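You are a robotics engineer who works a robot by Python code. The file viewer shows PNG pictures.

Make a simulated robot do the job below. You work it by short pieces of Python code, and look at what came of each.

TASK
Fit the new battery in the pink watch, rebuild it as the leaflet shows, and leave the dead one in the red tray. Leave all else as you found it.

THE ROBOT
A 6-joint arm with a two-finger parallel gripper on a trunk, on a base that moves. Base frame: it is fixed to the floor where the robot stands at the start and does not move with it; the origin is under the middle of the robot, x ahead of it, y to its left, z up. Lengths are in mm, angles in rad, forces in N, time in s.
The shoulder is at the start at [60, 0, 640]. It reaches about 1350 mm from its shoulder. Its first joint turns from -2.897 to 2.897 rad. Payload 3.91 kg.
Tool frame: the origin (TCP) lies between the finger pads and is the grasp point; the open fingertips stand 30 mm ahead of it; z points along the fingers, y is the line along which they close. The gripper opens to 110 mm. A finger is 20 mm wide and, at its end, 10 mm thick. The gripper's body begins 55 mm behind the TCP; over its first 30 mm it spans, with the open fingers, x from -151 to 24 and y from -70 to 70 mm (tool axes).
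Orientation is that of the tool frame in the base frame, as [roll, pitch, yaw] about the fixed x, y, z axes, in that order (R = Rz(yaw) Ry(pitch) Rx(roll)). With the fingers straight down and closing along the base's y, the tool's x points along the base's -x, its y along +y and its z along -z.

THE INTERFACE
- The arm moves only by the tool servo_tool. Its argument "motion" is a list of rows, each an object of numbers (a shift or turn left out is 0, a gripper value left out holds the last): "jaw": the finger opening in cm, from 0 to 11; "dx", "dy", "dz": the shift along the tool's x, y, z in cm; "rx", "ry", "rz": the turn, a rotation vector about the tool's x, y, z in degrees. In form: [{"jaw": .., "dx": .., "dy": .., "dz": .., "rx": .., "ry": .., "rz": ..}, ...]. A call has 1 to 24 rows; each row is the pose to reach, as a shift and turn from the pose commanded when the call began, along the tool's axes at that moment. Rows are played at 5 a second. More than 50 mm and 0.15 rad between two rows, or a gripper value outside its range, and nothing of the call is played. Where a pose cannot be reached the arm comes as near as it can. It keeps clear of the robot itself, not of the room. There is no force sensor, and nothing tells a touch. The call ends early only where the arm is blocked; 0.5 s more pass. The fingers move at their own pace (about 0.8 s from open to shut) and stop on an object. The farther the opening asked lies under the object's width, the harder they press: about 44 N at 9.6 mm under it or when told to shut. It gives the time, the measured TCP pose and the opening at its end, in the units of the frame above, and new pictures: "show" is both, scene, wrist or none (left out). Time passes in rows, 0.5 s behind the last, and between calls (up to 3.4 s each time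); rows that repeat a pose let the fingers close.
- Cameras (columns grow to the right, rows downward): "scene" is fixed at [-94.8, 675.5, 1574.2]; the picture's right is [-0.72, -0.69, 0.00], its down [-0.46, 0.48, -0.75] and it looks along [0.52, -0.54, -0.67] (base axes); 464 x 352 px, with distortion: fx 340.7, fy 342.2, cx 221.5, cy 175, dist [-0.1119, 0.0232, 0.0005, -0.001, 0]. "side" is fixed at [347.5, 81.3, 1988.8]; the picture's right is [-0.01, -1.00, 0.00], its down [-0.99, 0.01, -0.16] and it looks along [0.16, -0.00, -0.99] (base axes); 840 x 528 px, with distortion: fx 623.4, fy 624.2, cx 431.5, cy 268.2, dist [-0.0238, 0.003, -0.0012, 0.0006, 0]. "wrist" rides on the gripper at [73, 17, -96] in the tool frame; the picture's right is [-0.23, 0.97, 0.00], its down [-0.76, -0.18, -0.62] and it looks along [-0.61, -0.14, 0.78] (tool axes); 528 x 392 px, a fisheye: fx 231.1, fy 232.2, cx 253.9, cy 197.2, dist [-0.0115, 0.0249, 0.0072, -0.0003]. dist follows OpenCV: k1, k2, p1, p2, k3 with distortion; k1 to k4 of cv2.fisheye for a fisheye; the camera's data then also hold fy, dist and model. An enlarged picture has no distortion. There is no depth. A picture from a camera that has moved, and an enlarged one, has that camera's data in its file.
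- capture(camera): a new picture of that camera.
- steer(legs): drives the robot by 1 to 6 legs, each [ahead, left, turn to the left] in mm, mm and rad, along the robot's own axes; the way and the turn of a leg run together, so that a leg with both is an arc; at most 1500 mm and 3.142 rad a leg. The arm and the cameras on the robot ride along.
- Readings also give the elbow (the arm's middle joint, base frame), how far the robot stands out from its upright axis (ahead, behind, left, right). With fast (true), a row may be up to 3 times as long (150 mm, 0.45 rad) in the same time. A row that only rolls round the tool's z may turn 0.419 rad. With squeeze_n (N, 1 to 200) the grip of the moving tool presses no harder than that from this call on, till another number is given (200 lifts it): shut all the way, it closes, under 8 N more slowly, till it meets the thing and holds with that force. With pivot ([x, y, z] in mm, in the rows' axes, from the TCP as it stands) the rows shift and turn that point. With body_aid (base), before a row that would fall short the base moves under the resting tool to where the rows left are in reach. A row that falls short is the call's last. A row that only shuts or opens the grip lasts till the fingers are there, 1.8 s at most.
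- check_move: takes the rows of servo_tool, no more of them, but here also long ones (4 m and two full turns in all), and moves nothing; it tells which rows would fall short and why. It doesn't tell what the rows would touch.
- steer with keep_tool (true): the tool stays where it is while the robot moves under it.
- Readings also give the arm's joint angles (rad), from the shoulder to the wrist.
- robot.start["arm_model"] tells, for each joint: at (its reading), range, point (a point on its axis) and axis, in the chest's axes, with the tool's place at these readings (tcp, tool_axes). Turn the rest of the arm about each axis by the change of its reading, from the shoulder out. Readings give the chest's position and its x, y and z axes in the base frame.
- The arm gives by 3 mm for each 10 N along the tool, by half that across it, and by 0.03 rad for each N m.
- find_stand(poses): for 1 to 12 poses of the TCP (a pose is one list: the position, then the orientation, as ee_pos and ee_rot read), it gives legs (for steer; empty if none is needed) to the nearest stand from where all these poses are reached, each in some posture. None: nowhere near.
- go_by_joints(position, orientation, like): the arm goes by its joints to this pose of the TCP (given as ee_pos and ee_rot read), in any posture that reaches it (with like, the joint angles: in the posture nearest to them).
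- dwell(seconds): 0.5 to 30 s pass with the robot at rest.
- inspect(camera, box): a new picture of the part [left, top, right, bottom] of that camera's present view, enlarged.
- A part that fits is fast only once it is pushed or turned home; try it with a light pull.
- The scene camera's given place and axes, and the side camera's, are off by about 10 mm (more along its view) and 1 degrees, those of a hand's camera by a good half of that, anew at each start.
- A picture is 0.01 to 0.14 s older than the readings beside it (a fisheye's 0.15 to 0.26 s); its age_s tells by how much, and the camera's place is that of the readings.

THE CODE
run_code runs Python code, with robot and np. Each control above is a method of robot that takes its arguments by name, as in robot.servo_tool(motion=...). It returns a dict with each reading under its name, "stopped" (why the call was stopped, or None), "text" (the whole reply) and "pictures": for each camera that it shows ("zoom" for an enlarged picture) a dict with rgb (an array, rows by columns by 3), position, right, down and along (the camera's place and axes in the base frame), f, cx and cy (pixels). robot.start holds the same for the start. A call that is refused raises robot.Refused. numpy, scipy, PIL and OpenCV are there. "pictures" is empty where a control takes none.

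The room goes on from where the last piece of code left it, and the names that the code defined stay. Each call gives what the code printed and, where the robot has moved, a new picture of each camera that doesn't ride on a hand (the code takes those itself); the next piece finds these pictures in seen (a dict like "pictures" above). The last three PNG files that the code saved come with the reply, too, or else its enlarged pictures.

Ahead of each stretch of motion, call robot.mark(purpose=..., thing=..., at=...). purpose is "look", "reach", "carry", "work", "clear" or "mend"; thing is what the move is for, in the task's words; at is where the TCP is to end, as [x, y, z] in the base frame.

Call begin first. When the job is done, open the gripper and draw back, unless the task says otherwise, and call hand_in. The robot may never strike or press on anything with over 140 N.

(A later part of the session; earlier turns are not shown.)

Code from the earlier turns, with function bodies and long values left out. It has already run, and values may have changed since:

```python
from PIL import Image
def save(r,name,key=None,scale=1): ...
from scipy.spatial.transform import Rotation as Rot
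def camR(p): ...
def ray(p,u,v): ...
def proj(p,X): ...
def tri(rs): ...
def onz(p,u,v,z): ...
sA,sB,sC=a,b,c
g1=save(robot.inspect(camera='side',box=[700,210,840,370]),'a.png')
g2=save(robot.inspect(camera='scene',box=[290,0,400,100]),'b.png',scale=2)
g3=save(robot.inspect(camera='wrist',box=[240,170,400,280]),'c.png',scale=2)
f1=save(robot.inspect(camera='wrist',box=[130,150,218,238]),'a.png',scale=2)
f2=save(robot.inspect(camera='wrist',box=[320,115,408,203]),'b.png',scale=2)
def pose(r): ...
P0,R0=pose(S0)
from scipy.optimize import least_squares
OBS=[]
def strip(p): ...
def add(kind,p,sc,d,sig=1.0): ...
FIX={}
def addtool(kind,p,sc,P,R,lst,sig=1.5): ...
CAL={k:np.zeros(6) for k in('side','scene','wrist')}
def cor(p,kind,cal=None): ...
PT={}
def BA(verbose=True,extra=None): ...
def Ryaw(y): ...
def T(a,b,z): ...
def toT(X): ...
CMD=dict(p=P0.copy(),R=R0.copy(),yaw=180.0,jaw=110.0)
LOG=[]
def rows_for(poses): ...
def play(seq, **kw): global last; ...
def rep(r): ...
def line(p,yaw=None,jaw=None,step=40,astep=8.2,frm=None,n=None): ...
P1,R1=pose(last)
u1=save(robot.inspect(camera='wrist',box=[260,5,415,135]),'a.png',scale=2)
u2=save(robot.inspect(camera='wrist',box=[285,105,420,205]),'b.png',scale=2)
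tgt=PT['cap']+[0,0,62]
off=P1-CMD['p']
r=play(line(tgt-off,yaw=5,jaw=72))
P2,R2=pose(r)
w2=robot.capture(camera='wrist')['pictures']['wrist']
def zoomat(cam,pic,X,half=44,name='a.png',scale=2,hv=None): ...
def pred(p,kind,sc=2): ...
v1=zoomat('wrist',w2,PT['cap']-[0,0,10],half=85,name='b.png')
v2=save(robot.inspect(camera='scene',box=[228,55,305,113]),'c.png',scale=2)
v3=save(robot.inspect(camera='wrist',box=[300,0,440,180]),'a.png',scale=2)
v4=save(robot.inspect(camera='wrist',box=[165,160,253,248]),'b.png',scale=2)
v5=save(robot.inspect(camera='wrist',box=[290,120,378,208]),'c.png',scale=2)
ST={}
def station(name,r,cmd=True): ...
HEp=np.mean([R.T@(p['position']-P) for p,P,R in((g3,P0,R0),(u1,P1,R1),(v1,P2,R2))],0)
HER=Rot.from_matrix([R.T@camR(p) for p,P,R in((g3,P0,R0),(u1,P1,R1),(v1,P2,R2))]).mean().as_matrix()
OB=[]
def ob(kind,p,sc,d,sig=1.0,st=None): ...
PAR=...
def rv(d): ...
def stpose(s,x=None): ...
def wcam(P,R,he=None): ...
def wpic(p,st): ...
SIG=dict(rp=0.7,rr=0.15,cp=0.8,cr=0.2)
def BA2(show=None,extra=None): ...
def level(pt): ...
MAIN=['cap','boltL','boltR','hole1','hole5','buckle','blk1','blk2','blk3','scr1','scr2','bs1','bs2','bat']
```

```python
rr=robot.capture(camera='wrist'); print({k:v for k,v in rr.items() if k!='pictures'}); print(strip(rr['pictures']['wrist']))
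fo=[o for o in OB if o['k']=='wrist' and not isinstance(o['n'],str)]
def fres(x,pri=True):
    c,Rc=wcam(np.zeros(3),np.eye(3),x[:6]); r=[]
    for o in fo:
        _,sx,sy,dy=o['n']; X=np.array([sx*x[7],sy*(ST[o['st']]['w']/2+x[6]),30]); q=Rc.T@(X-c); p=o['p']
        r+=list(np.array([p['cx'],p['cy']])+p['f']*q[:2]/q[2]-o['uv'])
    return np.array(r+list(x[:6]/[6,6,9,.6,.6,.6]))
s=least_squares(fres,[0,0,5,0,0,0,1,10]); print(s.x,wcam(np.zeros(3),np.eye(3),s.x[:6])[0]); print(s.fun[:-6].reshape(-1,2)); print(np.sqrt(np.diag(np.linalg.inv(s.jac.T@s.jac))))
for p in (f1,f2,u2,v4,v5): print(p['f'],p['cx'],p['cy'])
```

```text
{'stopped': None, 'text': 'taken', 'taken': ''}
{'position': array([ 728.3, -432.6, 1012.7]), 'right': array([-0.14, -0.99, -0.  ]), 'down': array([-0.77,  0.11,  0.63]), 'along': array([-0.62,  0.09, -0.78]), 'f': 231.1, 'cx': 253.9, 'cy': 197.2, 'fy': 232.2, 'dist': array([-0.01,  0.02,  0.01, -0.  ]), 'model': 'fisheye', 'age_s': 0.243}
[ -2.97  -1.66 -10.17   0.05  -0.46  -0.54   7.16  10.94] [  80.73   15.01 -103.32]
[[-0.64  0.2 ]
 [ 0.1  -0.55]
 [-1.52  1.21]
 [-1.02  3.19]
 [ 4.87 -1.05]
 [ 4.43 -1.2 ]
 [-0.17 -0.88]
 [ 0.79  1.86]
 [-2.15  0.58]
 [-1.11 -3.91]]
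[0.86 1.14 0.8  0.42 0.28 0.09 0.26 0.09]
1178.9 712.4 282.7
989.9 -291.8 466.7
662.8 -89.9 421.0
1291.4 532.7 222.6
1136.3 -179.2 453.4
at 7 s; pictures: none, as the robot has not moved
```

```python
for he in ([0,0,0,0,0,0],[-1.11,-3.2,9.1,0.01,-0.69,-0.43],PAR['he']):
    c,Rc=wcam(np.zeros(3),np.eye(3),np.array(he,float)); print(he,c)
    for o in fo:
        p=o['p']; d=Rc@np.array([(o['uv'][0]-p['cx'])/p['f'],(o['uv'][1]-p['cy'])/p['f'],1]); print('  ',ST[o['st']]['w'],o['n'],c+d*(30-c[2])/d[2])
for p in (f1,f2,u2,v4,v5): print(p['right'],p['down'],p['along'])
```

```text
[0, 0, 0, 0, 0, 0] [ 72.62  16.18 -96.4 ]
   110 ('F', 1, -1, 0) [  6.51 -55.25  30.  ]
   110 ('F', -1, -1, 0) [-14.29 -55.48  30.  ]
   110 ('F', 1, 1, 0) [ 5.62 62.65 30.  ]
   110 ('F', -1, 1, 0) [-14.91  62.56  30.  ]
   90 ('F', 1, 1, 0) [ 5.56 51.93 30.  ]
   90 ('F', -1, 1, 0) [-15.43  51.9   30.  ]
   72 ('F', 1, -1, 0) [  6.23 -37.52  30.  ]
   72 ('F', -1, -1, 0) [-14.09 -37.58  30.  ]
   72 ('F', 1, 1, 0) [ 5.66 44.55 30.  ]
   72 ('F', -1, 1, 0) [-15.89  44.38  30.  ]
[-1.11, -3.2, 9.1, 0.01, -0.69, -0.43] [ 69.79  14.38 -87.29]
   110 ('F', 1, -1, 0) [  8.57 -54.01  30.  ]
   110 ('F', -1, -1, 0) [-10.8  -54.23  30.  ]
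   110 ('F', 1, 1, 0) [ 8.35 55.52 30.  ]
   110 ('F', -1, 1, 0) [-10.53  55.38  30.  ]
   90 ('F', 1, 1, 0) [ 8.24 45.67 30.  ]
   90 ('F', -1, 1, 0) [-11.09  45.6   30.  ]
   72 ('F', 1, -1, 0) [  8.4  -37.37  30.  ]
   72 ('F', -1, -1, 0) [-10.49 -37.42  30.  ]
   72 ('F', 1, 1, 0) [ 8.3  38.88 30.  ]
   72 ('F', -1, 1, 0) [-11.56  38.68  30.  ]
[-2.93 -3.04  1.7   0.07 -0.36 -0.42] [ 74.57  13.63 -93.17]
   110 ('F', 1, -1, 0) [ 10.2 -57.2  30. ]
   110 ('F', -1, -1, 0) [-10.09 -57.36  30.  ]
   110 ('F', 1, 1, 0) [10.08 57.71 30.  ]
   110 ('F', -1, 1, 0) [-9.78 57.63 30.  ]
   90 ('F', 1, 1, 0) [ 9.96 47.33 30.  ]
   90 ('F', -1, 1, 0) [-10.37  47.33  30.  ]
   72 ('F', 1, -1, 0) [ 10.04 -39.81  30.  ]
   72 ('F', -1, -1, 0) [ -9.76 -39.79  30.  ]
   72 ('F', 1, 1, 0) [10.01 40.18 30.  ]
   72 ('F', -1, 1, 0) [-10.87  40.04  30.  ]
[0.23 0.97 0.  ] [ 0.76 -0.18  0.62] [ 0.61 -0.14 -0.78]
[0.23 0.97 0.  ] [ 0.76 -0.18  0.62] [ 0.61 -0.14 -0.78]
[ 0.98 -0.19  0.  ] [-0.15 -0.77  0.62] [-0.12 -0.61 -0.78]
[-0.14 -0.99 -0.  ] [-0.77  0.11  0.63] [-0.62  0.09 -0.78]
[-0.14 -0.99 -0.  ] [-0.77  0.11  0.63] [-0.62  0.09 -0.78]
at 7 s; pictures: none, as the robot has not moved
```

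```python
r=robot.dwell(seconds=0.5); rep(r); print(r['text'])
w2b=robot.capture(camera='wrist')['pictures']['wrist']; print(strip(w2b))
v4b=save(robot.inspect(camera='wrist',box=[165,160,253,248]),'b.png',scale=2)
v1b=zoomat('wrist',w2,PT['cap']-[0,0,10],half=85,name='a.png'); print(strip(v1b),strip(v1))
v5b=save(robot.inspect(camera='wrist',box=[290,120,378,208]),'c.png',scale=2)
```

```text
t 7.2 tcp [ 654.1 -422.6  917. ] T [ -2.61  -2.45 917.  ] err [-1.1   1.21  3.28] roterr [0.13 0.24 0.27] yaw 5.0 w 71.9 q7 139.4
time: 7.2
ee_pos: [654.1, -422.6, 917.0]
ee_rot: [-3.139, 0.004, 0.092]
grip_width: 71.9
joint angles: [0.618, 0.234, 0.0, 1.569, 0.0, 1.339, 2.433]
elbow: [206.5, -106.5, 1206.0]
robot x, y, heading: [-0.1, -0.7, 0.006]
stands out: [756.0, 305.0, 305.0, 487.0]
chest position: [61.7, -1.5, 638.8]
chest axes: [[1.0, 0.0, -0.0035], [0.0, 1.0, 0.0019], [0.0035, -0.0019, 1.0]]
{'position': array([ 727.9, -432.1, 1012.3]), 'right': array([-0.14, -0.99, -0.  ]), 'down': array([-0.77,  0.11,  0.63]), 'along': array([-0.62,  0.09, -0.78]), 'f': 231.1, 'cx': 253.9, 'cy': 197.2, 'fy': 232.2, 'dist': array([-0.01,  0.02,  0.01, -0.  ]), 'model': 'fisheye', 'age_s': 0.253}
{'position': array([ 727.9, -432.1, 1012.3]), 'right': array([-0.14, -0.99, -0.  ]), 'down': array([-0.77,  0.11,  0.63]), 'along': array([-0.62,  0.09, -0.78]), 'f': 593.8, 'cx': 263.5, 'cy': 443.2, 'age_s': 0.253} {'position': array([ 728.3, -432.6, 1012.7]), 'right': array([-0.14, -0.99, -0.  ]), 'down': array([-0.77,  0.11,  0.63]), 'along': array([-0.62,  0.09, -0.78]), 'f': 588.4, 'cx': 249.6, 'cy': 456.2, 'age_s': 0.243}
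at 7 s; pictures: scene, side, b.png, a.png, c.png
```

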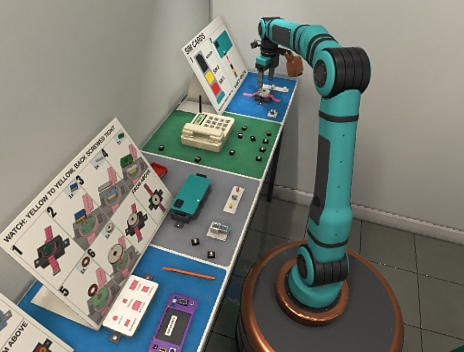

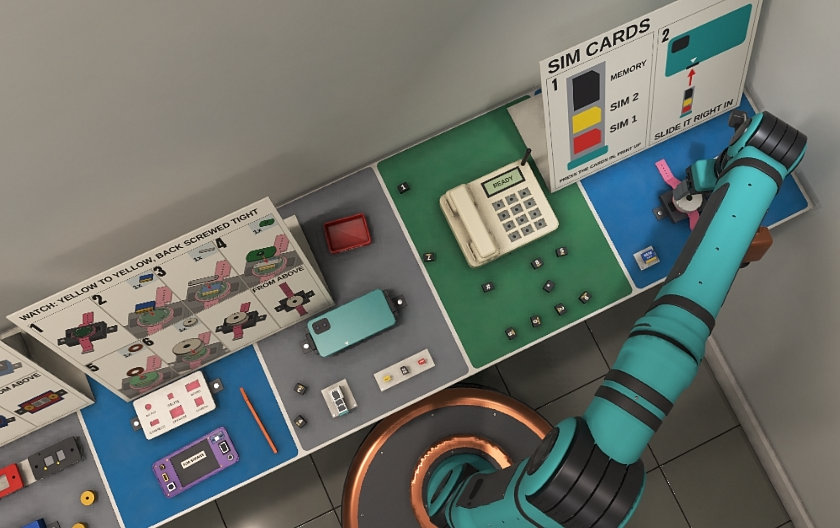

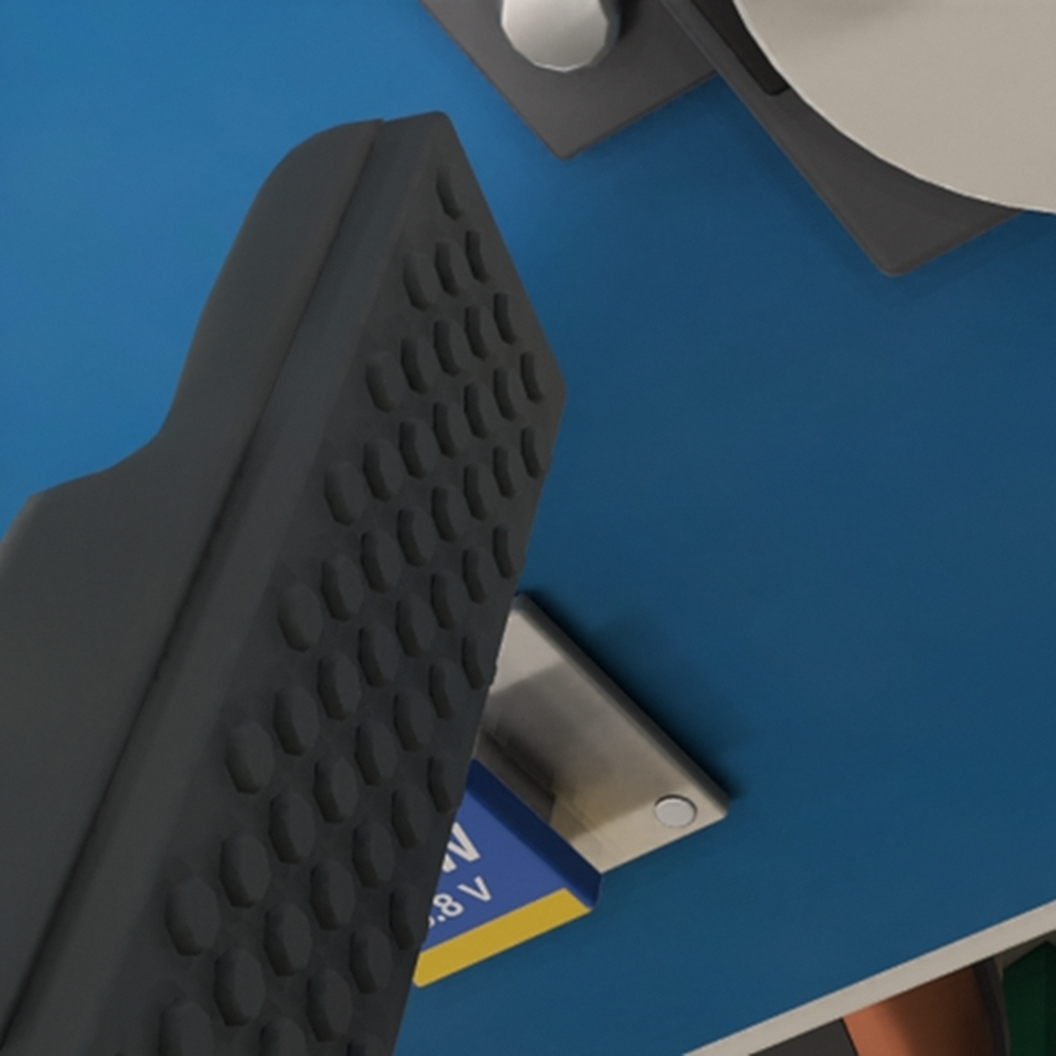

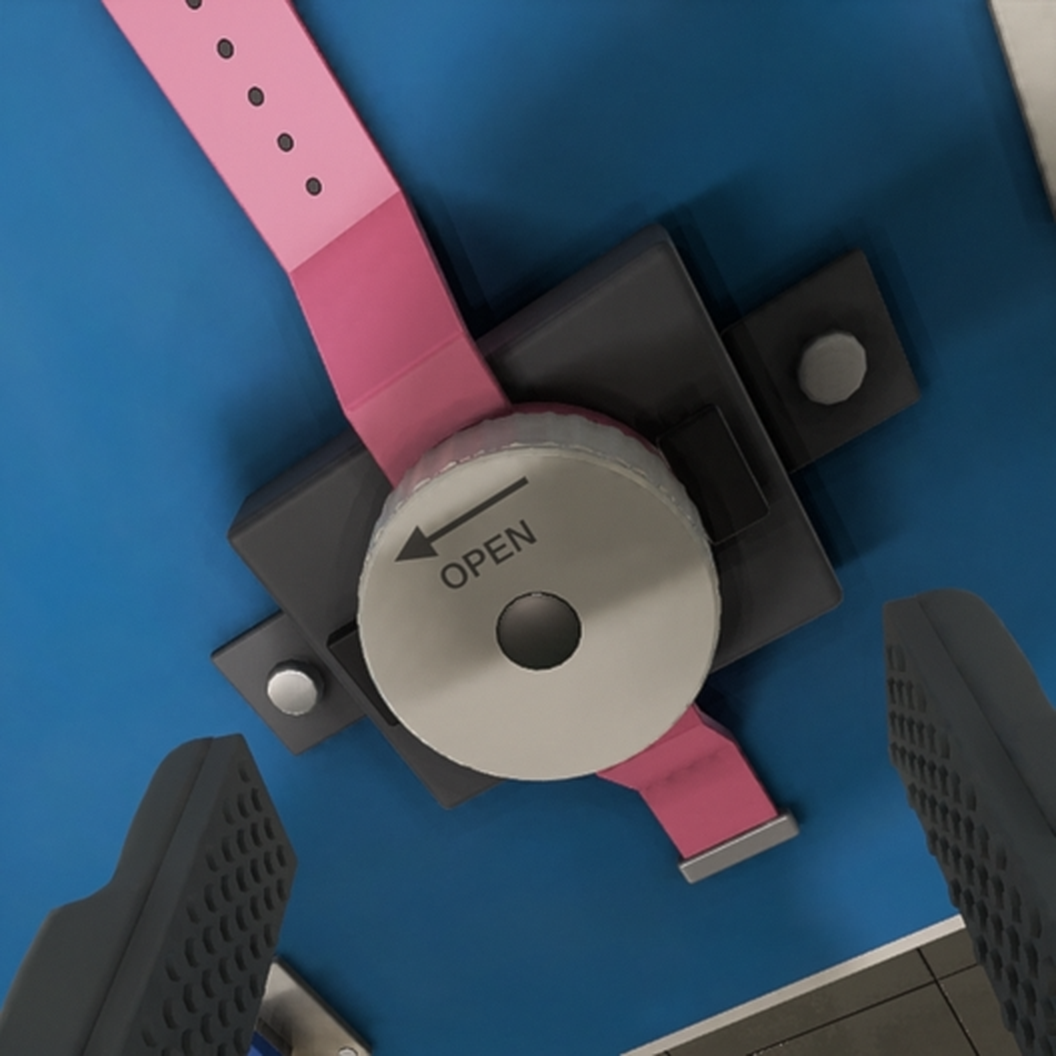

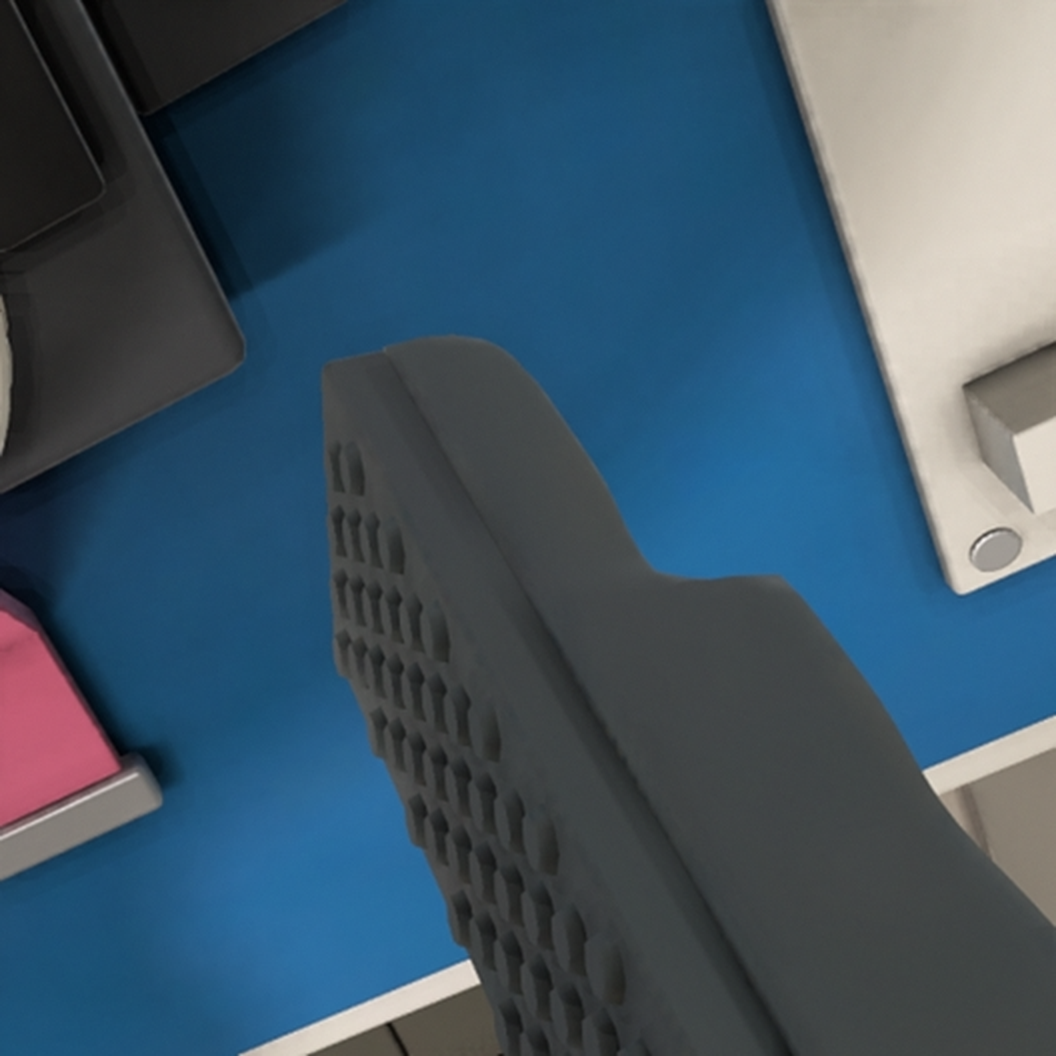

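```python
station('s2b',r); ST['s2']['cp']=None
OB[:]=[o for o in OB if not(o['k']=='wrist' and not isinstance(o['n'],str) and o['st'] in('s1','s2'))]
ob('wrist',v4b,2,{('F',1,-1,0):(444,110),('F',-1,-1,0):(567,388)},1.0,'s2b')
ob('wrist',v5b,2,{('F',1,1,0):(322,364),('F',-1,1,0):(333,662)},1.0,'s2b')
ob('wrist',v1b,2,dict(cap=(538.5,630.5),boltL=(292,689),boltR=(833,368),hole5=(314,186.5),buckle=(739,853)),0.7,'s2b')
ob('wrist',v4b,2,dict(bs2=(675,812)),1.0,'s2b'); ob('wrist',v5b,2,dict(scr1=(996,549.5)),1.0,'s2b')
BA2(MAIN,level)
print('he pos',wcam(np.zeros(3),np.eye(3))[0])
q=wpic(v1b,'s2b'); zc=PT['cap'][2]
for uv in [(358,620),(720,610),(540,779),(530,448)]: X=onz(q,uv[0]/2,uv[1]/2,zc); print(toT(X),np.linalg.norm(X-PT['cap']))
print(toT(stpose(ST['s2b'])[0]),toT(CMD['p']))
```

```text
side [ 5.72 -0.16  1.17  0.1   0.26  0.48]
scene [ 2.3  -3.26 -1.37 -1.24  1.34 -0.41]
he [-3.25 -3.4   6.05  0.11 -0.24 -0.47]
fin [ 0.76  9.76 29.98]
off [-0.7   0.43  1.8   0.07  0.02  0.  ]
he sd [0.33 0.45 0.74 0.13 0.12 0.07 0.2  0.09 0.5 ]
s0 true-read [-0.33  0.04  0.94 -0.01 -0.01 -0.03] true-cmd [-0.33  0.04  0.94]
s1 true-read [ 0.27 -1.   -0.35 -0.01  0.01  0.03] true-cmd [-0.77  0.64  1.75]
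s2 true-read [-0.24  0.86 -0.7  -0.02 -0.03  0.01] true-cmd None
s2b true-read [ 0.4   0.03 -0.03 -0.02 -0.06 -0.11] true-cmd [-1.1   0.68  3.25]
cap [ -1.57   1.06 855.56] [0.47 0.46 0.84]
boltL [ -1.76  51.33 824.68] [0.49 0.52 0.88]
boltR [ -1.64 -48.89 824.74] [0.5  0.49 0.88]
hole1 [ 79.97   1.36 822.47] [0.61 0.56 0.93]
hole5 [ 56.04   1.27 822.46] [0.55 0.52 0.92]
buckle [-75.24   1.19 823.24] [0.48 0.47 0.9 ]
blk1 [  33.63 -100.69  833.  ] [0.65 0.62 0.98]
blk2 [ -21.81 -100.43  833.02] [0.58 0.64 0.98]
blk3 [ -76.62 -100.55  833.01] [0.54 0.66 0.98]
scr1 [-90.39 -86.86 823.08] [0.49 0.55 0.88]
scr2 [ -90.5  -115.    823.08] [0.55 0.63 0.89]
bs1 [-81.04 131.98 823.1 ] [0.6  0.62 0.88]
bs2 [-81.12 100.04 823.12] [0.54 0.55 0.88]
bat [-67.02 116.06 836.38] [0.56 0.59 0.98]
rms 0.5662608265594541 [('wrist', 's2b', ('F', -1, 1, 0), [0.8, -4.6])]
he pos [ 72.28  12.76 -89.55]
[ 12.73  21.4  855.56] 24.870045220268622
[-12.11 -21.69 855.56] 25.07303893665429
[-22.74  13.71 855.56] 24.662541608915554
[ 20.17 -11.15 855.56] 24.934145650338657
[ -2.23  -2.58 916.97] [ -1.51  -3.66 913.72]
at 7 s; pictures: none, as the robot has not moved
```

```python
O=PT['cap']*[1,1,0]
OFF=stpose(ST['s2b'])[0]-CMD['p']
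def settle(name=None):
    global last
    last=robot.dwell(seconds=0.5); rep(last)
    if name: station(name,last)
    return robot.capture(camera='wrist')['pictures']['wrist']
def wz(st,X,half=44,name='a.png',scale=2):
    global wfull
    u,v=proj(wpic(wfull,st),X); u=min(max(u,half),528-half); v=min(max(v,half),392-half)
    return save(robot.inspect(camera='wrist',box=[int(u-half),int(v-half),int(u+half),int(v+half)]),name,scale=scale)
def wpred(p,st,sc=2):
    for n in PT:
        q=proj(wpic(p,st),PT[n])*sc+.5*(sc-1)
        if (q>0).all() and (q<528*sc).all(): print('  ',n,q)
robot.mark(purpose='reach',thing='watch back',at=T(0,0,876).tolist())
a1=T(0,0,895)-OFF; a2=T(0,0,876)-OFF
seq=line(a1,n=2)+line(a2,frm=(a1,5,72),n=3)
r=play(seq); wfull=settle('s3')
x1=wz('s3',T(0,0,850),half=100); wpred(x1,'s3')
x2=save(robot.inspect(camera='scene',box=[228,68,305,126]),'b.png',scale=2)
```

```text
t 8.7 tcp [ 654.2 -419.1  875.2] T [  0.49  -0.35 875.2 ] err [-0.24  0.73  2.45] roterr [0.13 0.24 0.27] yaw 5.0 w 71.9 q7 139.6
t 9.2 tcp [ 654.2 -419.1  875.3] T [  0.49  -0.35 875.3 ] err [-0.24  0.73  2.55] roterr [0.13 0.24 0.27] yaw 5.0 w 71.9 q7 139.6
   bat [212.4  982.54]
   boltL [260.86 612.04]
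   boltR [833.62 298.71]
   bs1 [213.03 983.92]
   bs2 [320.33 941.71]
   buckle [712.79 763.01]
   cap [520.19 585.86]
   hole5 [277.86 107.91]
at 9 s; pictures: scene, side, a.png, b.png
```

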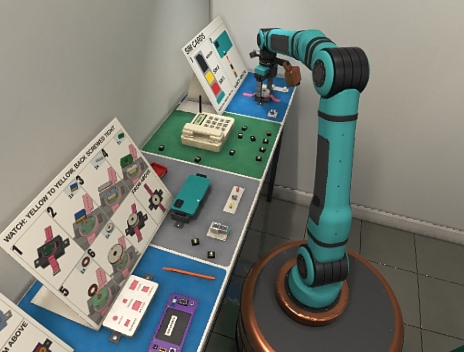

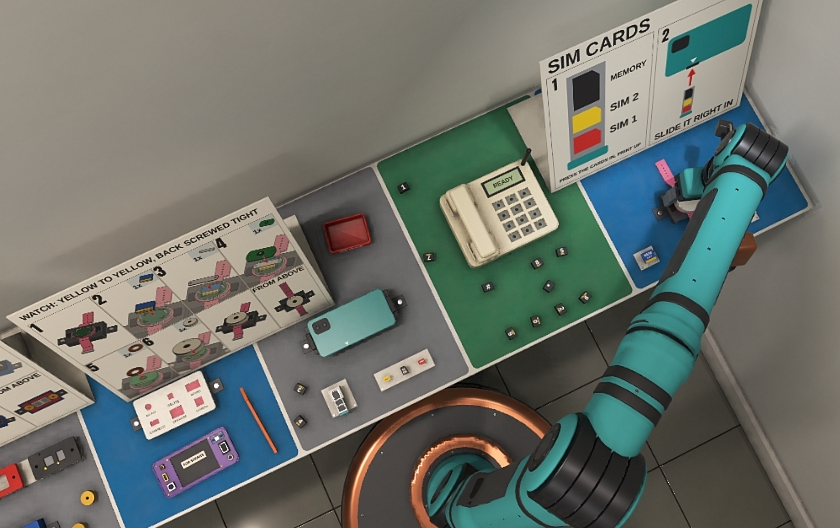

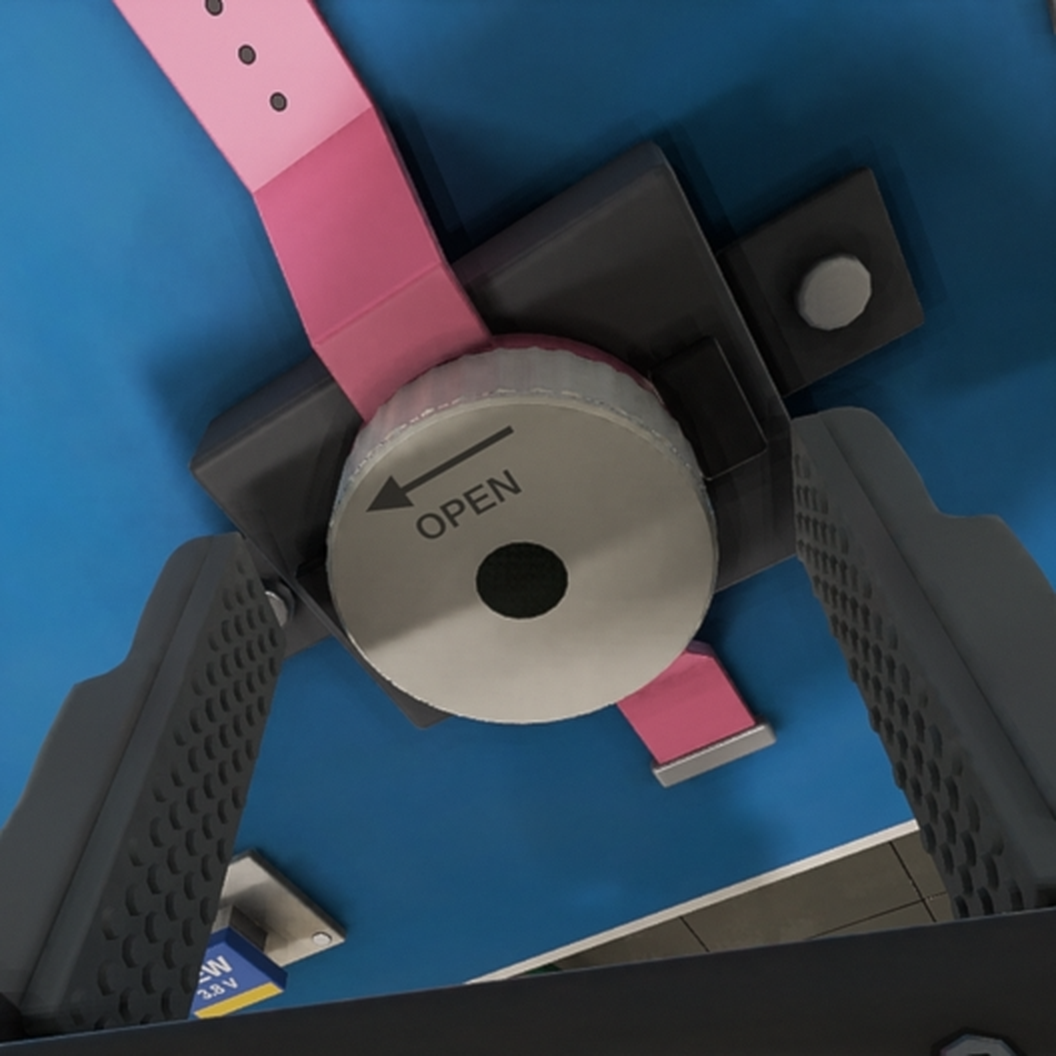

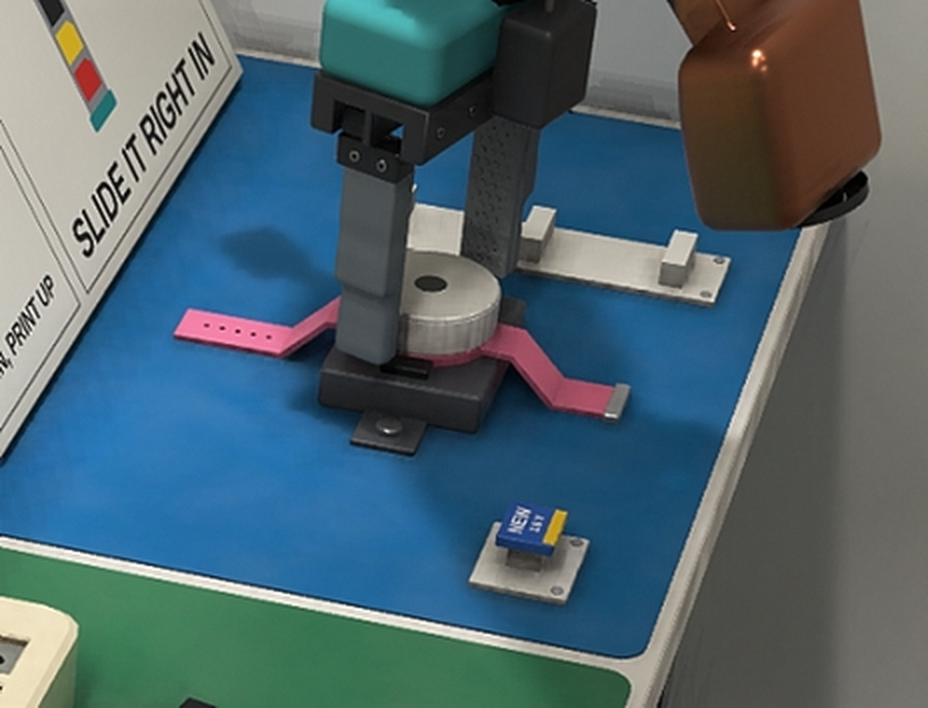

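```python
ob('wrist',x1,2,dict(cap=(521.5,580),boltR=(835,292),hole5=(278.5,102),buckle=(717,758),bs2=(321,938.5)),0.7,'s3')
ob('scene',x2,2,{('F',0,-1,7):(363,359)},1.5,'s3')
BA2(MAIN,level)
print('hand',toT(stpose(ST['s3'])[0]),'cap',toT(PT['cap']))
# cap lower edge: cut rays with cylinder r=25.5
def oncyl(q,u,v,r=25.4,c=None):
    o,d=ray(q,u,v); c=PT['cap'] if c is None else c; oo=(o-c)[:2]; dd=d[:2]
    A=dd@dd;B=2*oo@dd;C=oo@oo-r*r; t=(-B-np.sqrt(B*B-4*A*C))/(2*A); return toT(o+t*d)
print(oncyl(wpic(x1,'s3'),520/2,349/2),oncyl(wpic(x1,'s3'),520/2,391/2),oncyl(cor(sB,'scene'),430/2,354/2),oncyl(cor(sB,'scene'),430/2,323/2),oncyl(wpic(g3,'s0'),590/2,551/2))
for nm,rs in dict(clampR=[ray(wpic(x1,'s3'),711/2,339/2),ray(wpic(v1b,'s2b'),716/2,404/2),ray(wpic(u2,'s1'),529/2,203/2)],clampL=[ray(wpic(u1,'s1'),364/2,502/2),ray(cor(sB,'scene'),381/2,364/2),ray(wpic(v1b,'s2b'),328/2,640/2)]).items():
    X,e=tri(rs); print(nm,toT(X),e)
```

```text
side [ 5.11 -0.37  0.1   0.1   0.27  0.5 ]
scene [ 1.84 -3.16 -2.56 -1.24  1.34 -0.39]
he [-3.21 -3.41  5.8   0.1  -0.26 -0.45]
fin [ 0.84  9.77 29.98]
off [-0.69  0.47  2.06  0.08  0.07  0.05]
he sd [0.32 0.45 0.71 0.13 0.12 0.07 0.19 0.09 0.5 ]
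s0 true-read [-0.34 -0.02  1.03 -0.02  0.01 -0.03] true-cmd [-0.34 -0.02  1.03]
s1 true-read [ 0.43 -1.09 -0.32 -0.02  0.    0.04] true-cmd [-0.61  0.55  1.78]
s2 true-read [-0.06  0.78 -0.8  -0.03 -0.06  0.03] true-cmd None
s2b true-read [ 0.59 -0.04 -0.14 -0.04 -0.07 -0.09] true-cmd [-0.91  0.61  3.14]
s3 true-read [-0.51  0.22  0.08 -0.01 -0.01 -0.1 ] true-cmd [-1.03  0.78  2.63]
cap [  0.21  -0.18 855.53] [0.43 0.39 0.77]
boltL [  0.02  50.15 824.62] [0.45 0.44 0.81]
boltR [  0.13 -50.16 824.68] [0.45 0.42 0.81]
hole1 [ 81.81   0.11 822.45] [0.54 0.48 0.86]
hole5 [ 57.84   0.02 822.44] [0.49 0.44 0.85]
buckle [-73.58  -0.14 823.08] [0.45 0.41 0.83]
blk1 [  35.41 -102.04  832.97] [0.59 0.56 0.92]
blk2 [ -20.08 -101.76  832.99] [0.54 0.59 0.92]
blk3 [ -74.95 -101.88  832.98] [0.51 0.61 0.92]
scr1 [-88.72 -88.17 823.  ] [0.46 0.5  0.81]
scr2 [ -88.85 -116.35  823.01] [0.52 0.58 0.82]
bs1 [-79.31 130.91 823.03] [0.57 0.56 0.81]
bs2 [-79.39  98.94 823.04] [0.52 0.48 0.81]
bat [-65.28 114.98 836.37] [0.53 0.53 0.93]
rms 0.5752451608112883 [('wrist', 's2b', ('F', -1, 1, 0), [0.9, -4.7])]
hand [  0.11   0.06 875.38] cap [  0.21  -0.18 855.53]
[ 22.02 -13.2  842.85] [ 22.13 -13.02 855.18] [ -7.2   24.12 840.96] [ -5.93  24.47 853.36] [-21.13  13.6  841.76]
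clampR [  8.91 -33.8  838.5 ] [0.3, 0.2, 0.1]
clampL [  8.52  33.09 838.41] [0.1, 0.1, 0.1]
at 9 s; pictures: none, as the robot has not moved
```

```python
CAPCMD=CMD['p'].copy()
robot.mark(purpose='work',thing='watch back',at=T(0,0,876).tolist())
r=play([(CAPCMD,5,0)])
r=play([(CAPCMD,y,0) for y in (8,14,23,35,50,65,80,95,110,125)])
wfull=settle('s4')
x3=wz('s4',T(0,0,850),half=100); wpred(x3,'s4')
x4=save(robot.inspect(camera='scene',box=[228,68,305,126]),'b.png',scale=2)
```

```text
t 10.1 tcp [ 653.9 -419.2  874.9] T [  0.17  -0.32 874.9 ] err [-0.55  0.76  2.15] roterr [0.09 0.01 0.21] yaw 5 w 49.6 q7 139.5
t 12.7 tcp [ 653.8 -419.1  875.2] T [  0.12  -0.19 875.2 ] err [-0.6   0.89  2.45] roterr [ 0.01 -0.11  0.19] yaw 125 w 49.6 q7 19.6
t 13.2 tcp [ 653.8 -419.1  875.2] T [  0.12  -0.19 875.2 ] err [-0.6   0.89  2.45] roterr [ 0.01 -0.11  0.19] yaw 125 w 49.6 q7 19.5
   blk1 [694.39 932.83]
   blk2 [426.83 936.27]
   blk3 [165.82 940.66]
   boltL [509.09 102.24]
   boltR [520.04 721.72]
   buckle [ 41.26 483.09]
   cap [520.87 588.59]
   hole1 [1054.15  451.89]
   hole5 [894.48 456.74]
   scr1 [ 97.65 861.71]
   scr2 [130.61 944.56]
at 13 s; pictures: scene, side, a.png, b.png
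```

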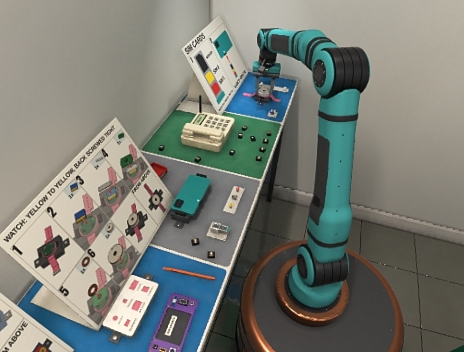

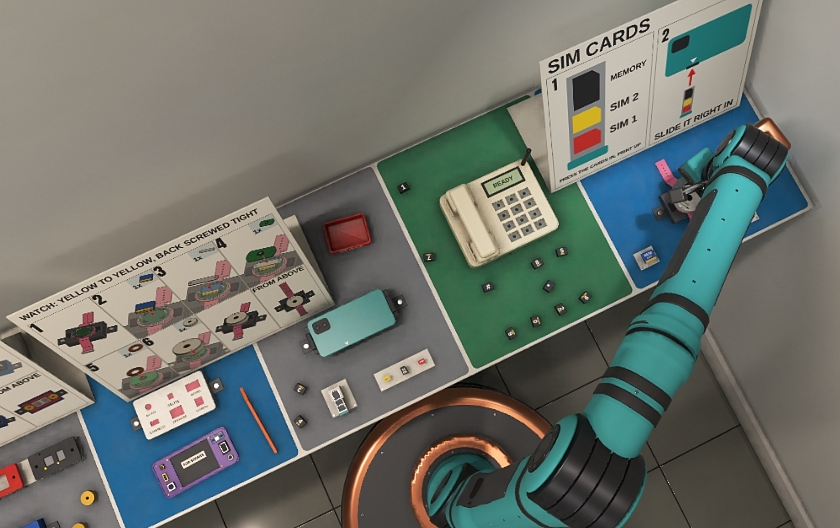

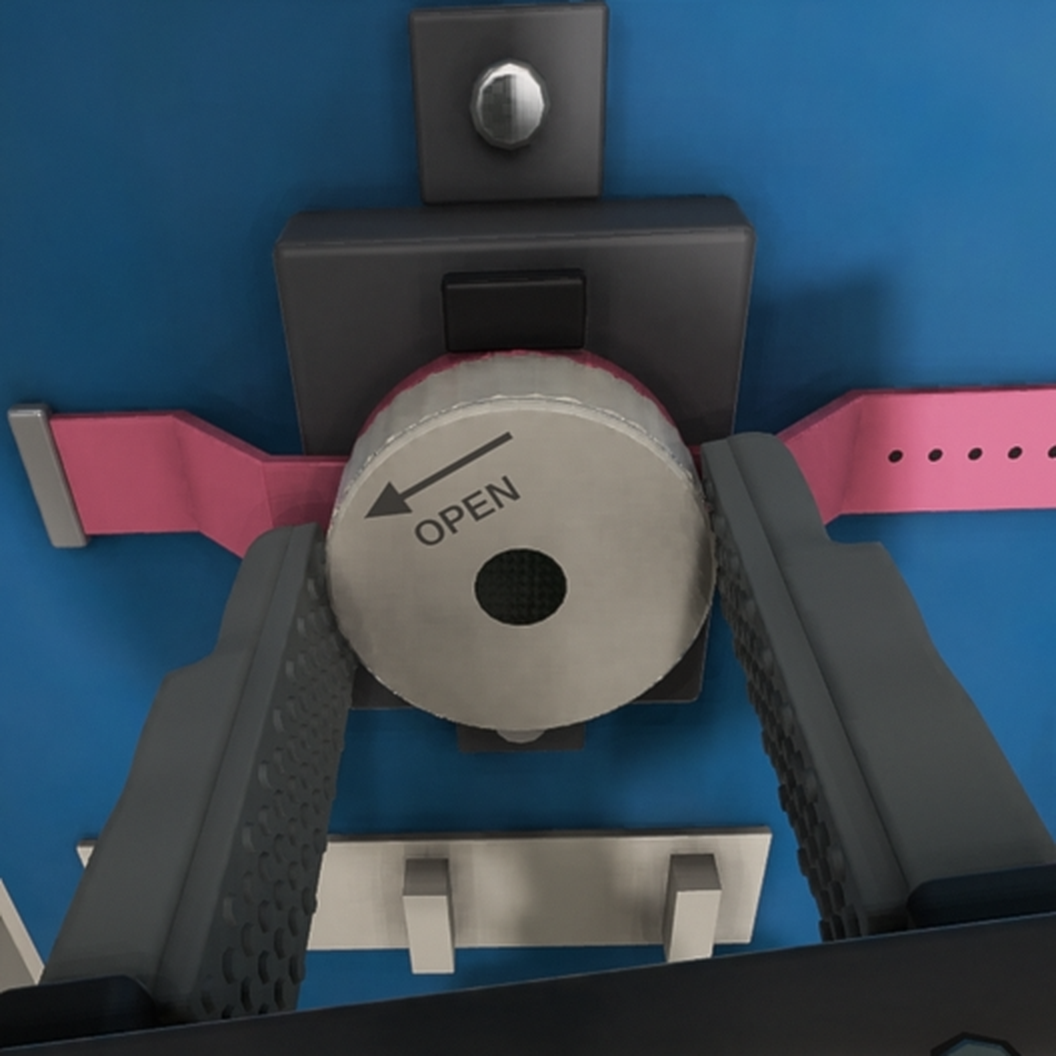

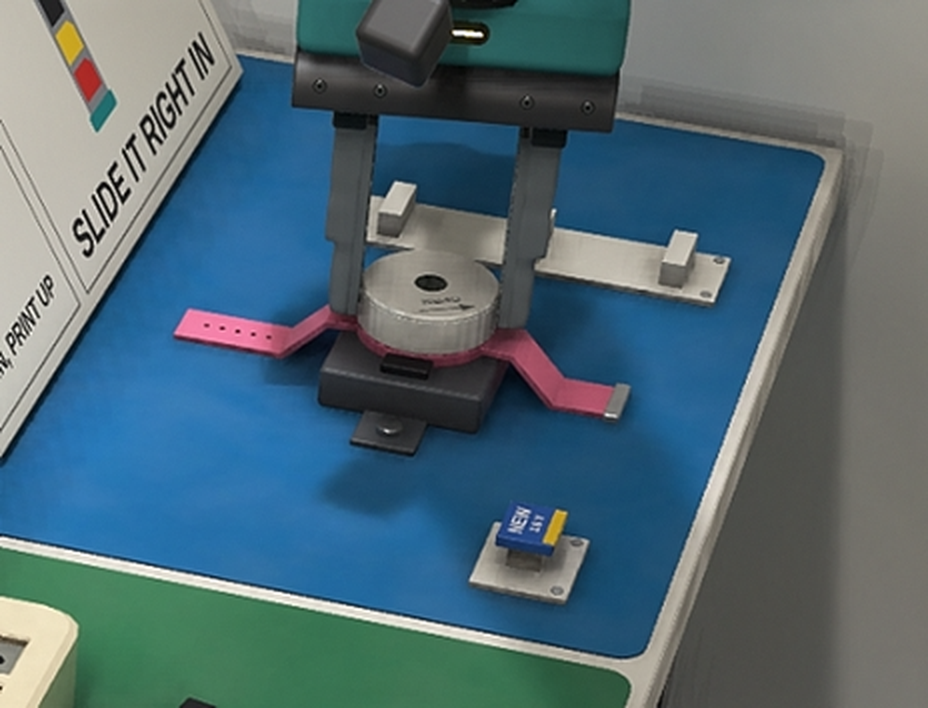

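```python
ob('wrist',x3,2,dict(boltL=(509,102),hole5=(895,456),buckle=(47,475),blk2=(430,933)),1.0,'s4')
robot.mark(purpose='work',thing='watch back',at=T(0,0,878).tolist())
up=lambda z: np.array([0,0,z],float)
seq=[(CAPCMD+up(.7),131,0),(CAPCMD+up(1.4),139,0)]+[(CAPCMD+up(1.4),y,0) for y in (153,170,187,204,221,238,255,270,282)]+[(CAPCMD+up(2.2),290,0),(CAPCMD+up(3),294.2,0)]
r=play(seq)
wfull=settle('s5')
x5=wz('s5',T(0,0,850),half=100); wpred(x5,'s5')
x6=save(robot.inspect(camera='scene',box=[228,68,305,126]),'b.png',scale=2)
```

```text
t 16.2 tcp [ 653.9 -419.2  875.5] T [  0.17  -0.32 875.5 ] err [-0.55  0.76 -0.25] roterr [-0.07  0.01  0.08] yaw 294.2 w 49.6 q7 -149.7
t 16.7 tcp [ 653.9 -419.2  875.5] T [  0.17  -0.32 875.5 ] err [-0.55  0.76 -0.25] roterr [-0.07  0.01  0.2 ] yaw 294.2 w 49.6 q7 -149.7
   bat [942.22 940.49]
   boltL [566.75 718.48]
   boltR [428.93 117.98]
   bs1 [983.44 925.83]
   bs2 [996.32 828.34]
   buckle [1013.52  370.64]
   cap [514.05 588.75]
   hole1 [ 28.4  566.99]
   hole5 [162.77 539.64]
at 17 s; pictures: scene, side, a.png, b.png
```

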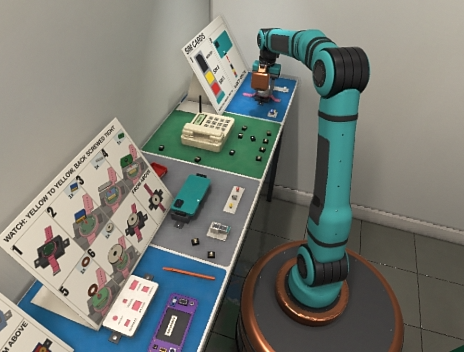

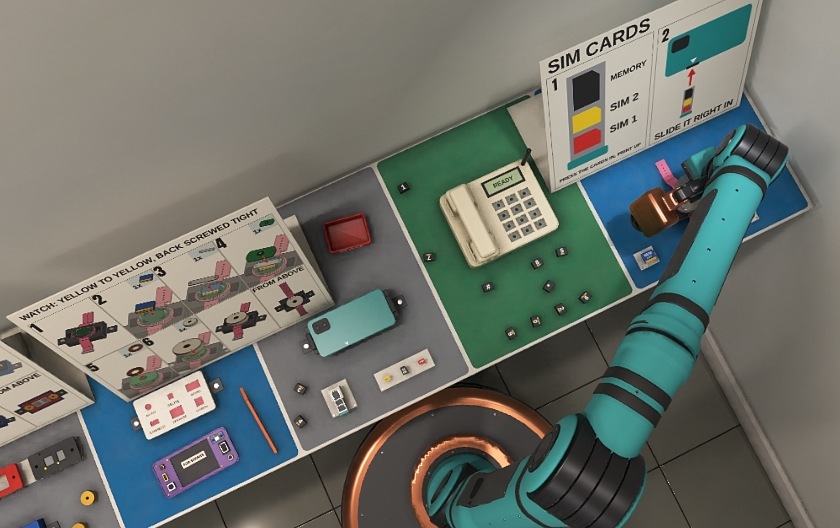

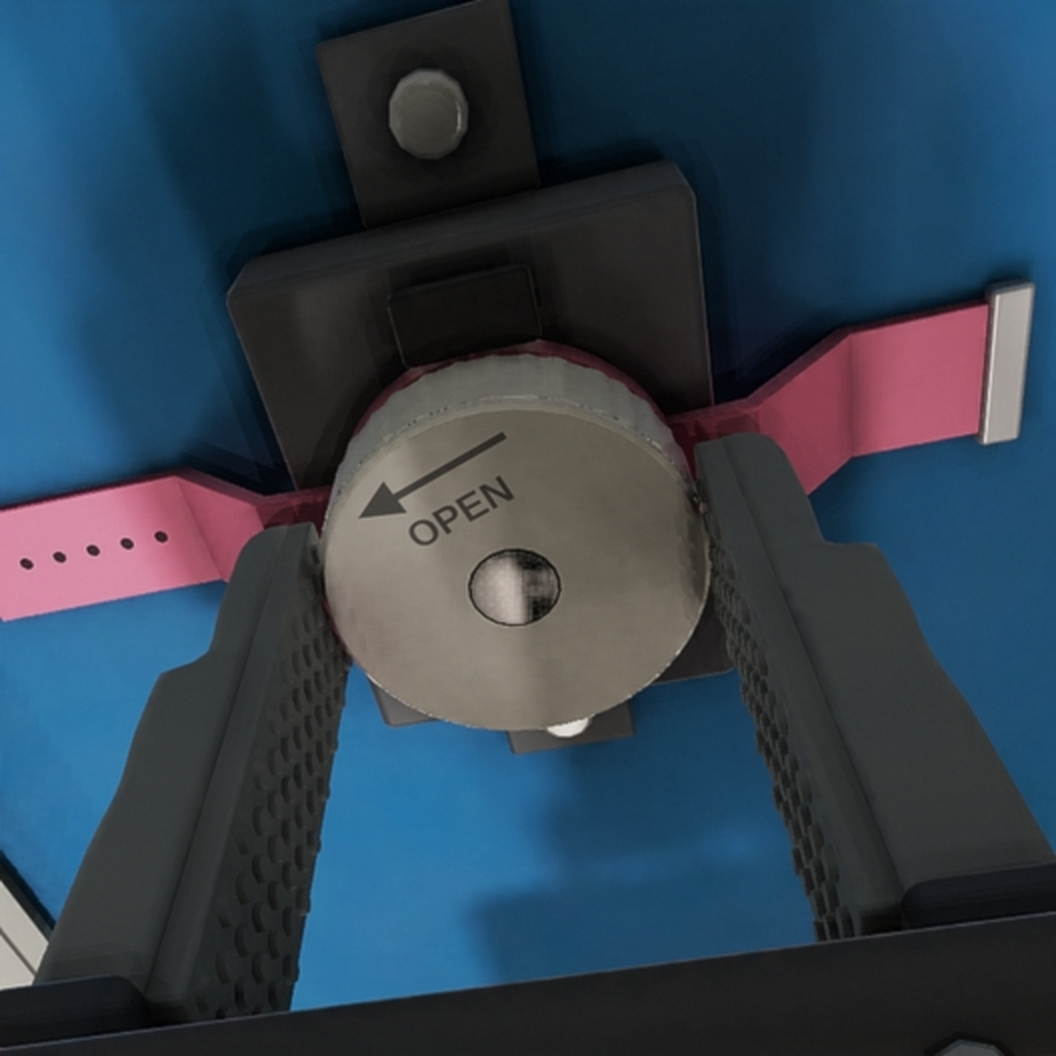

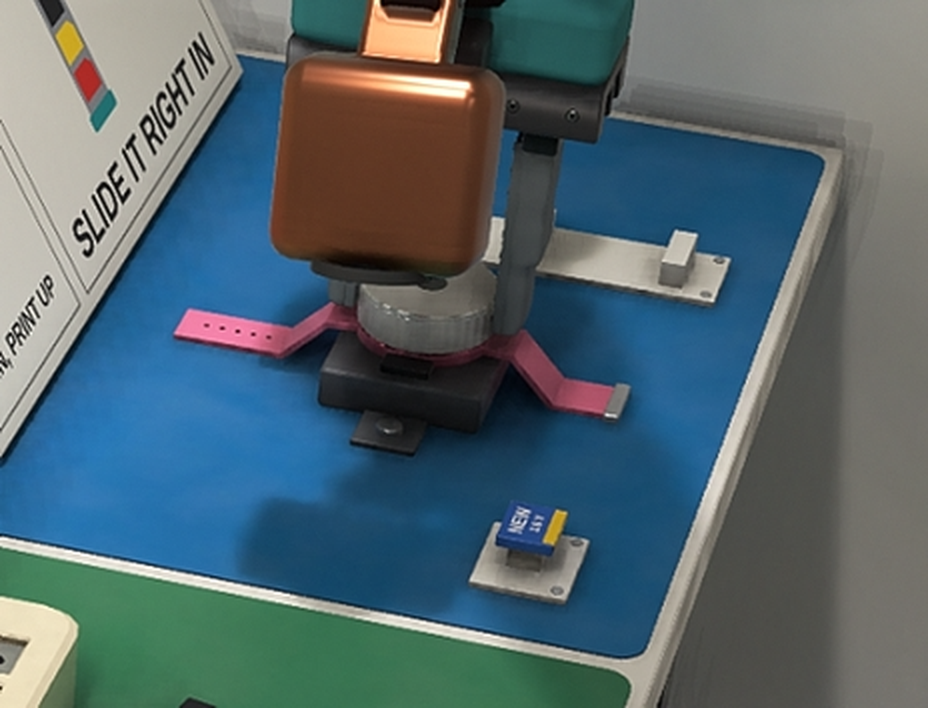

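```python
ob('wrist',x5,2,dict(boltR=(428,116),hole5=(161.5,537),hole1=(26.5,564),buckle=(1011,365)),1.0,'s5'); ST['s5']['cp']=None; ST['s4']['cp']=None
robot.mark(purpose='work',thing='watch back',at=T(0,0,877).tolist())
n0=CAPCMD+up(.6)
def roll(p,y0,y1,j,mx=23.5):
    d=y1-y0; n=int(np.ceil(abs(d)/mx))+1
    while True:
        w=np.ones(n); w[0]=w[-1]=.5
        if abs(d)/w.sum()<=mx: break
        n+=1
    return [(p,y0+d*c,j) for c in np.cumsum(w)/w.sum()]
r=play([(n0,294.2,0),(n0,294.2,62)]+roll(n0,294.2,5,62))
r=play([(n0,5,0)])
r=play([(n0+up(1.2),9,0),(n0+up(2.4),17,0)]+roll(n0+up(2.4),17,110,0))
```

```text
t 21.3 tcp [ 652.8 -418.4  876.5] T [ -0.5    0.86 876.5 ] err [-1.23  1.94  3.15] roterr [-0.14 -0.07 -0.02] yaw 5.0 w 62.4 q7 139.9
t 22.2 tcp [ 653.  -418.9  876.5] T [ -0.53   0.32 876.5 ] err [-1.25  1.4   3.15] roterr [ 0.09  0.06 -0.07] yaw 5 w 49.1 q7 139.8
t 24.3 tcp [ 653.1 -418.8  876.7] T [ -0.39   0.37 876.7 ] err [-1.12  1.45  0.95] roterr [-0.25  0.19  0.24] yaw 110.0 w 49.1 q7 34.7
at 24 s; pictures: scene, side
```

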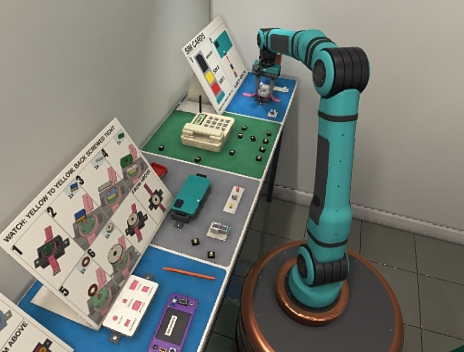

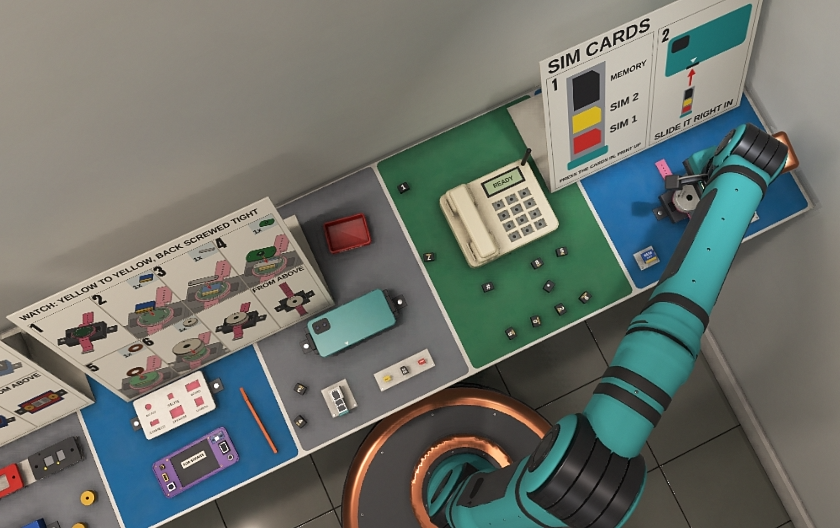

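```python
for y0,y1 in ((110,202),(202,294.2)):
    r=play(roll(n0+up(2.4),y0,y1,0))
    if r['ee_pos'][2]>878.2: print('free at',y1); break
```

```text
t 25.9 tcp [ 653.1 -418.7  876.8] T [ -0.35   0.47 876.8 ] err [-1.08  1.54  1.05] roterr [-0.24 -0.1  -0.08] yaw 202.0 w 49.1 q7 -57.2
t 27.5 tcp [ 653.  -418.7  876.9] T [ -0.44   0.51 876.9 ] err [-1.17  1.58  1.15] roterr [ 0.01 -0.03  0.2 ] yaw 294.2 w 49.1 q7 -149.7
at 27 s; pictures: scene, side
```

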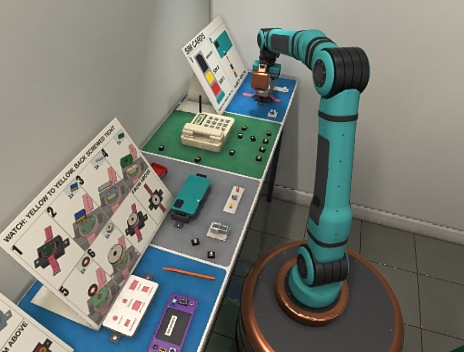

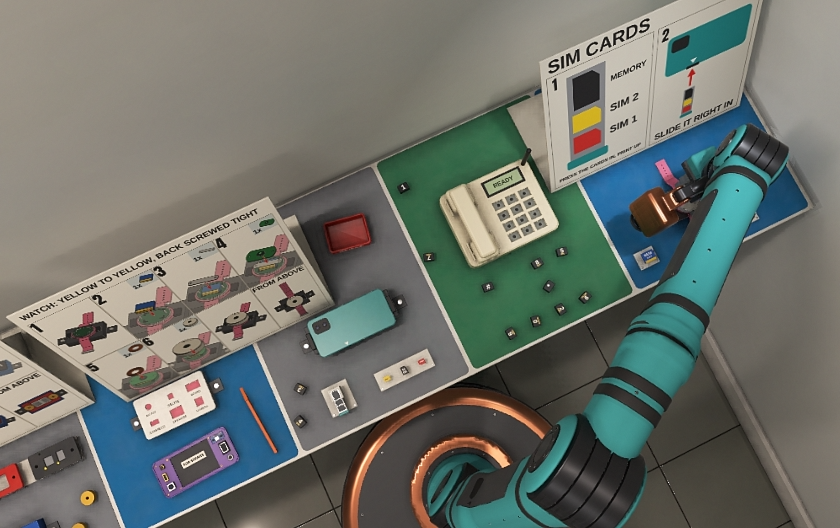

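```python
r=play([(n0+up(3.7),294.2,0),(n0+up(5),294.2,0)])
wfull=settle('s6'); ST['s6']['cp']=None
x7=wz('s6',T(0,0,850),half=100); wpred(x7,'s6')
x8=save(robot.inspect(camera='scene',box=[228,68,305,126]),'b.png',scale=2)
```

```text
t 28.0 tcp [ 653.  -418.7  876.9] T [ -0.44   0.51 876.9 ] err [-1.17  1.58 -1.45] roterr [-0.04  0.08  0.31] yaw 294.2 w 49.1 q7 -149.7
t 28.5 tcp [ 653.  -418.7  876.9] T [ -0.44   0.51 876.9 ] err [-1.17  1.58 -1.45] roterr [-0.04  0.08  0.31] yaw 294.2 w 49.1 q7 -149.7
   bat [946.16 942.43]
   boltL [573.48 721.09]
   boltR [435.79 121.76]
   bs1 [987.38 928.47]
   bs2 [999.9  831.12]
   buckle [1015.79  374.61]
   cap [520.03 589.37]
   hole1 [ 38.29 569.4 ]
   hole5 [171.93 542.22]
at 29 s; pictures: scene, side, a.png, b.png
```

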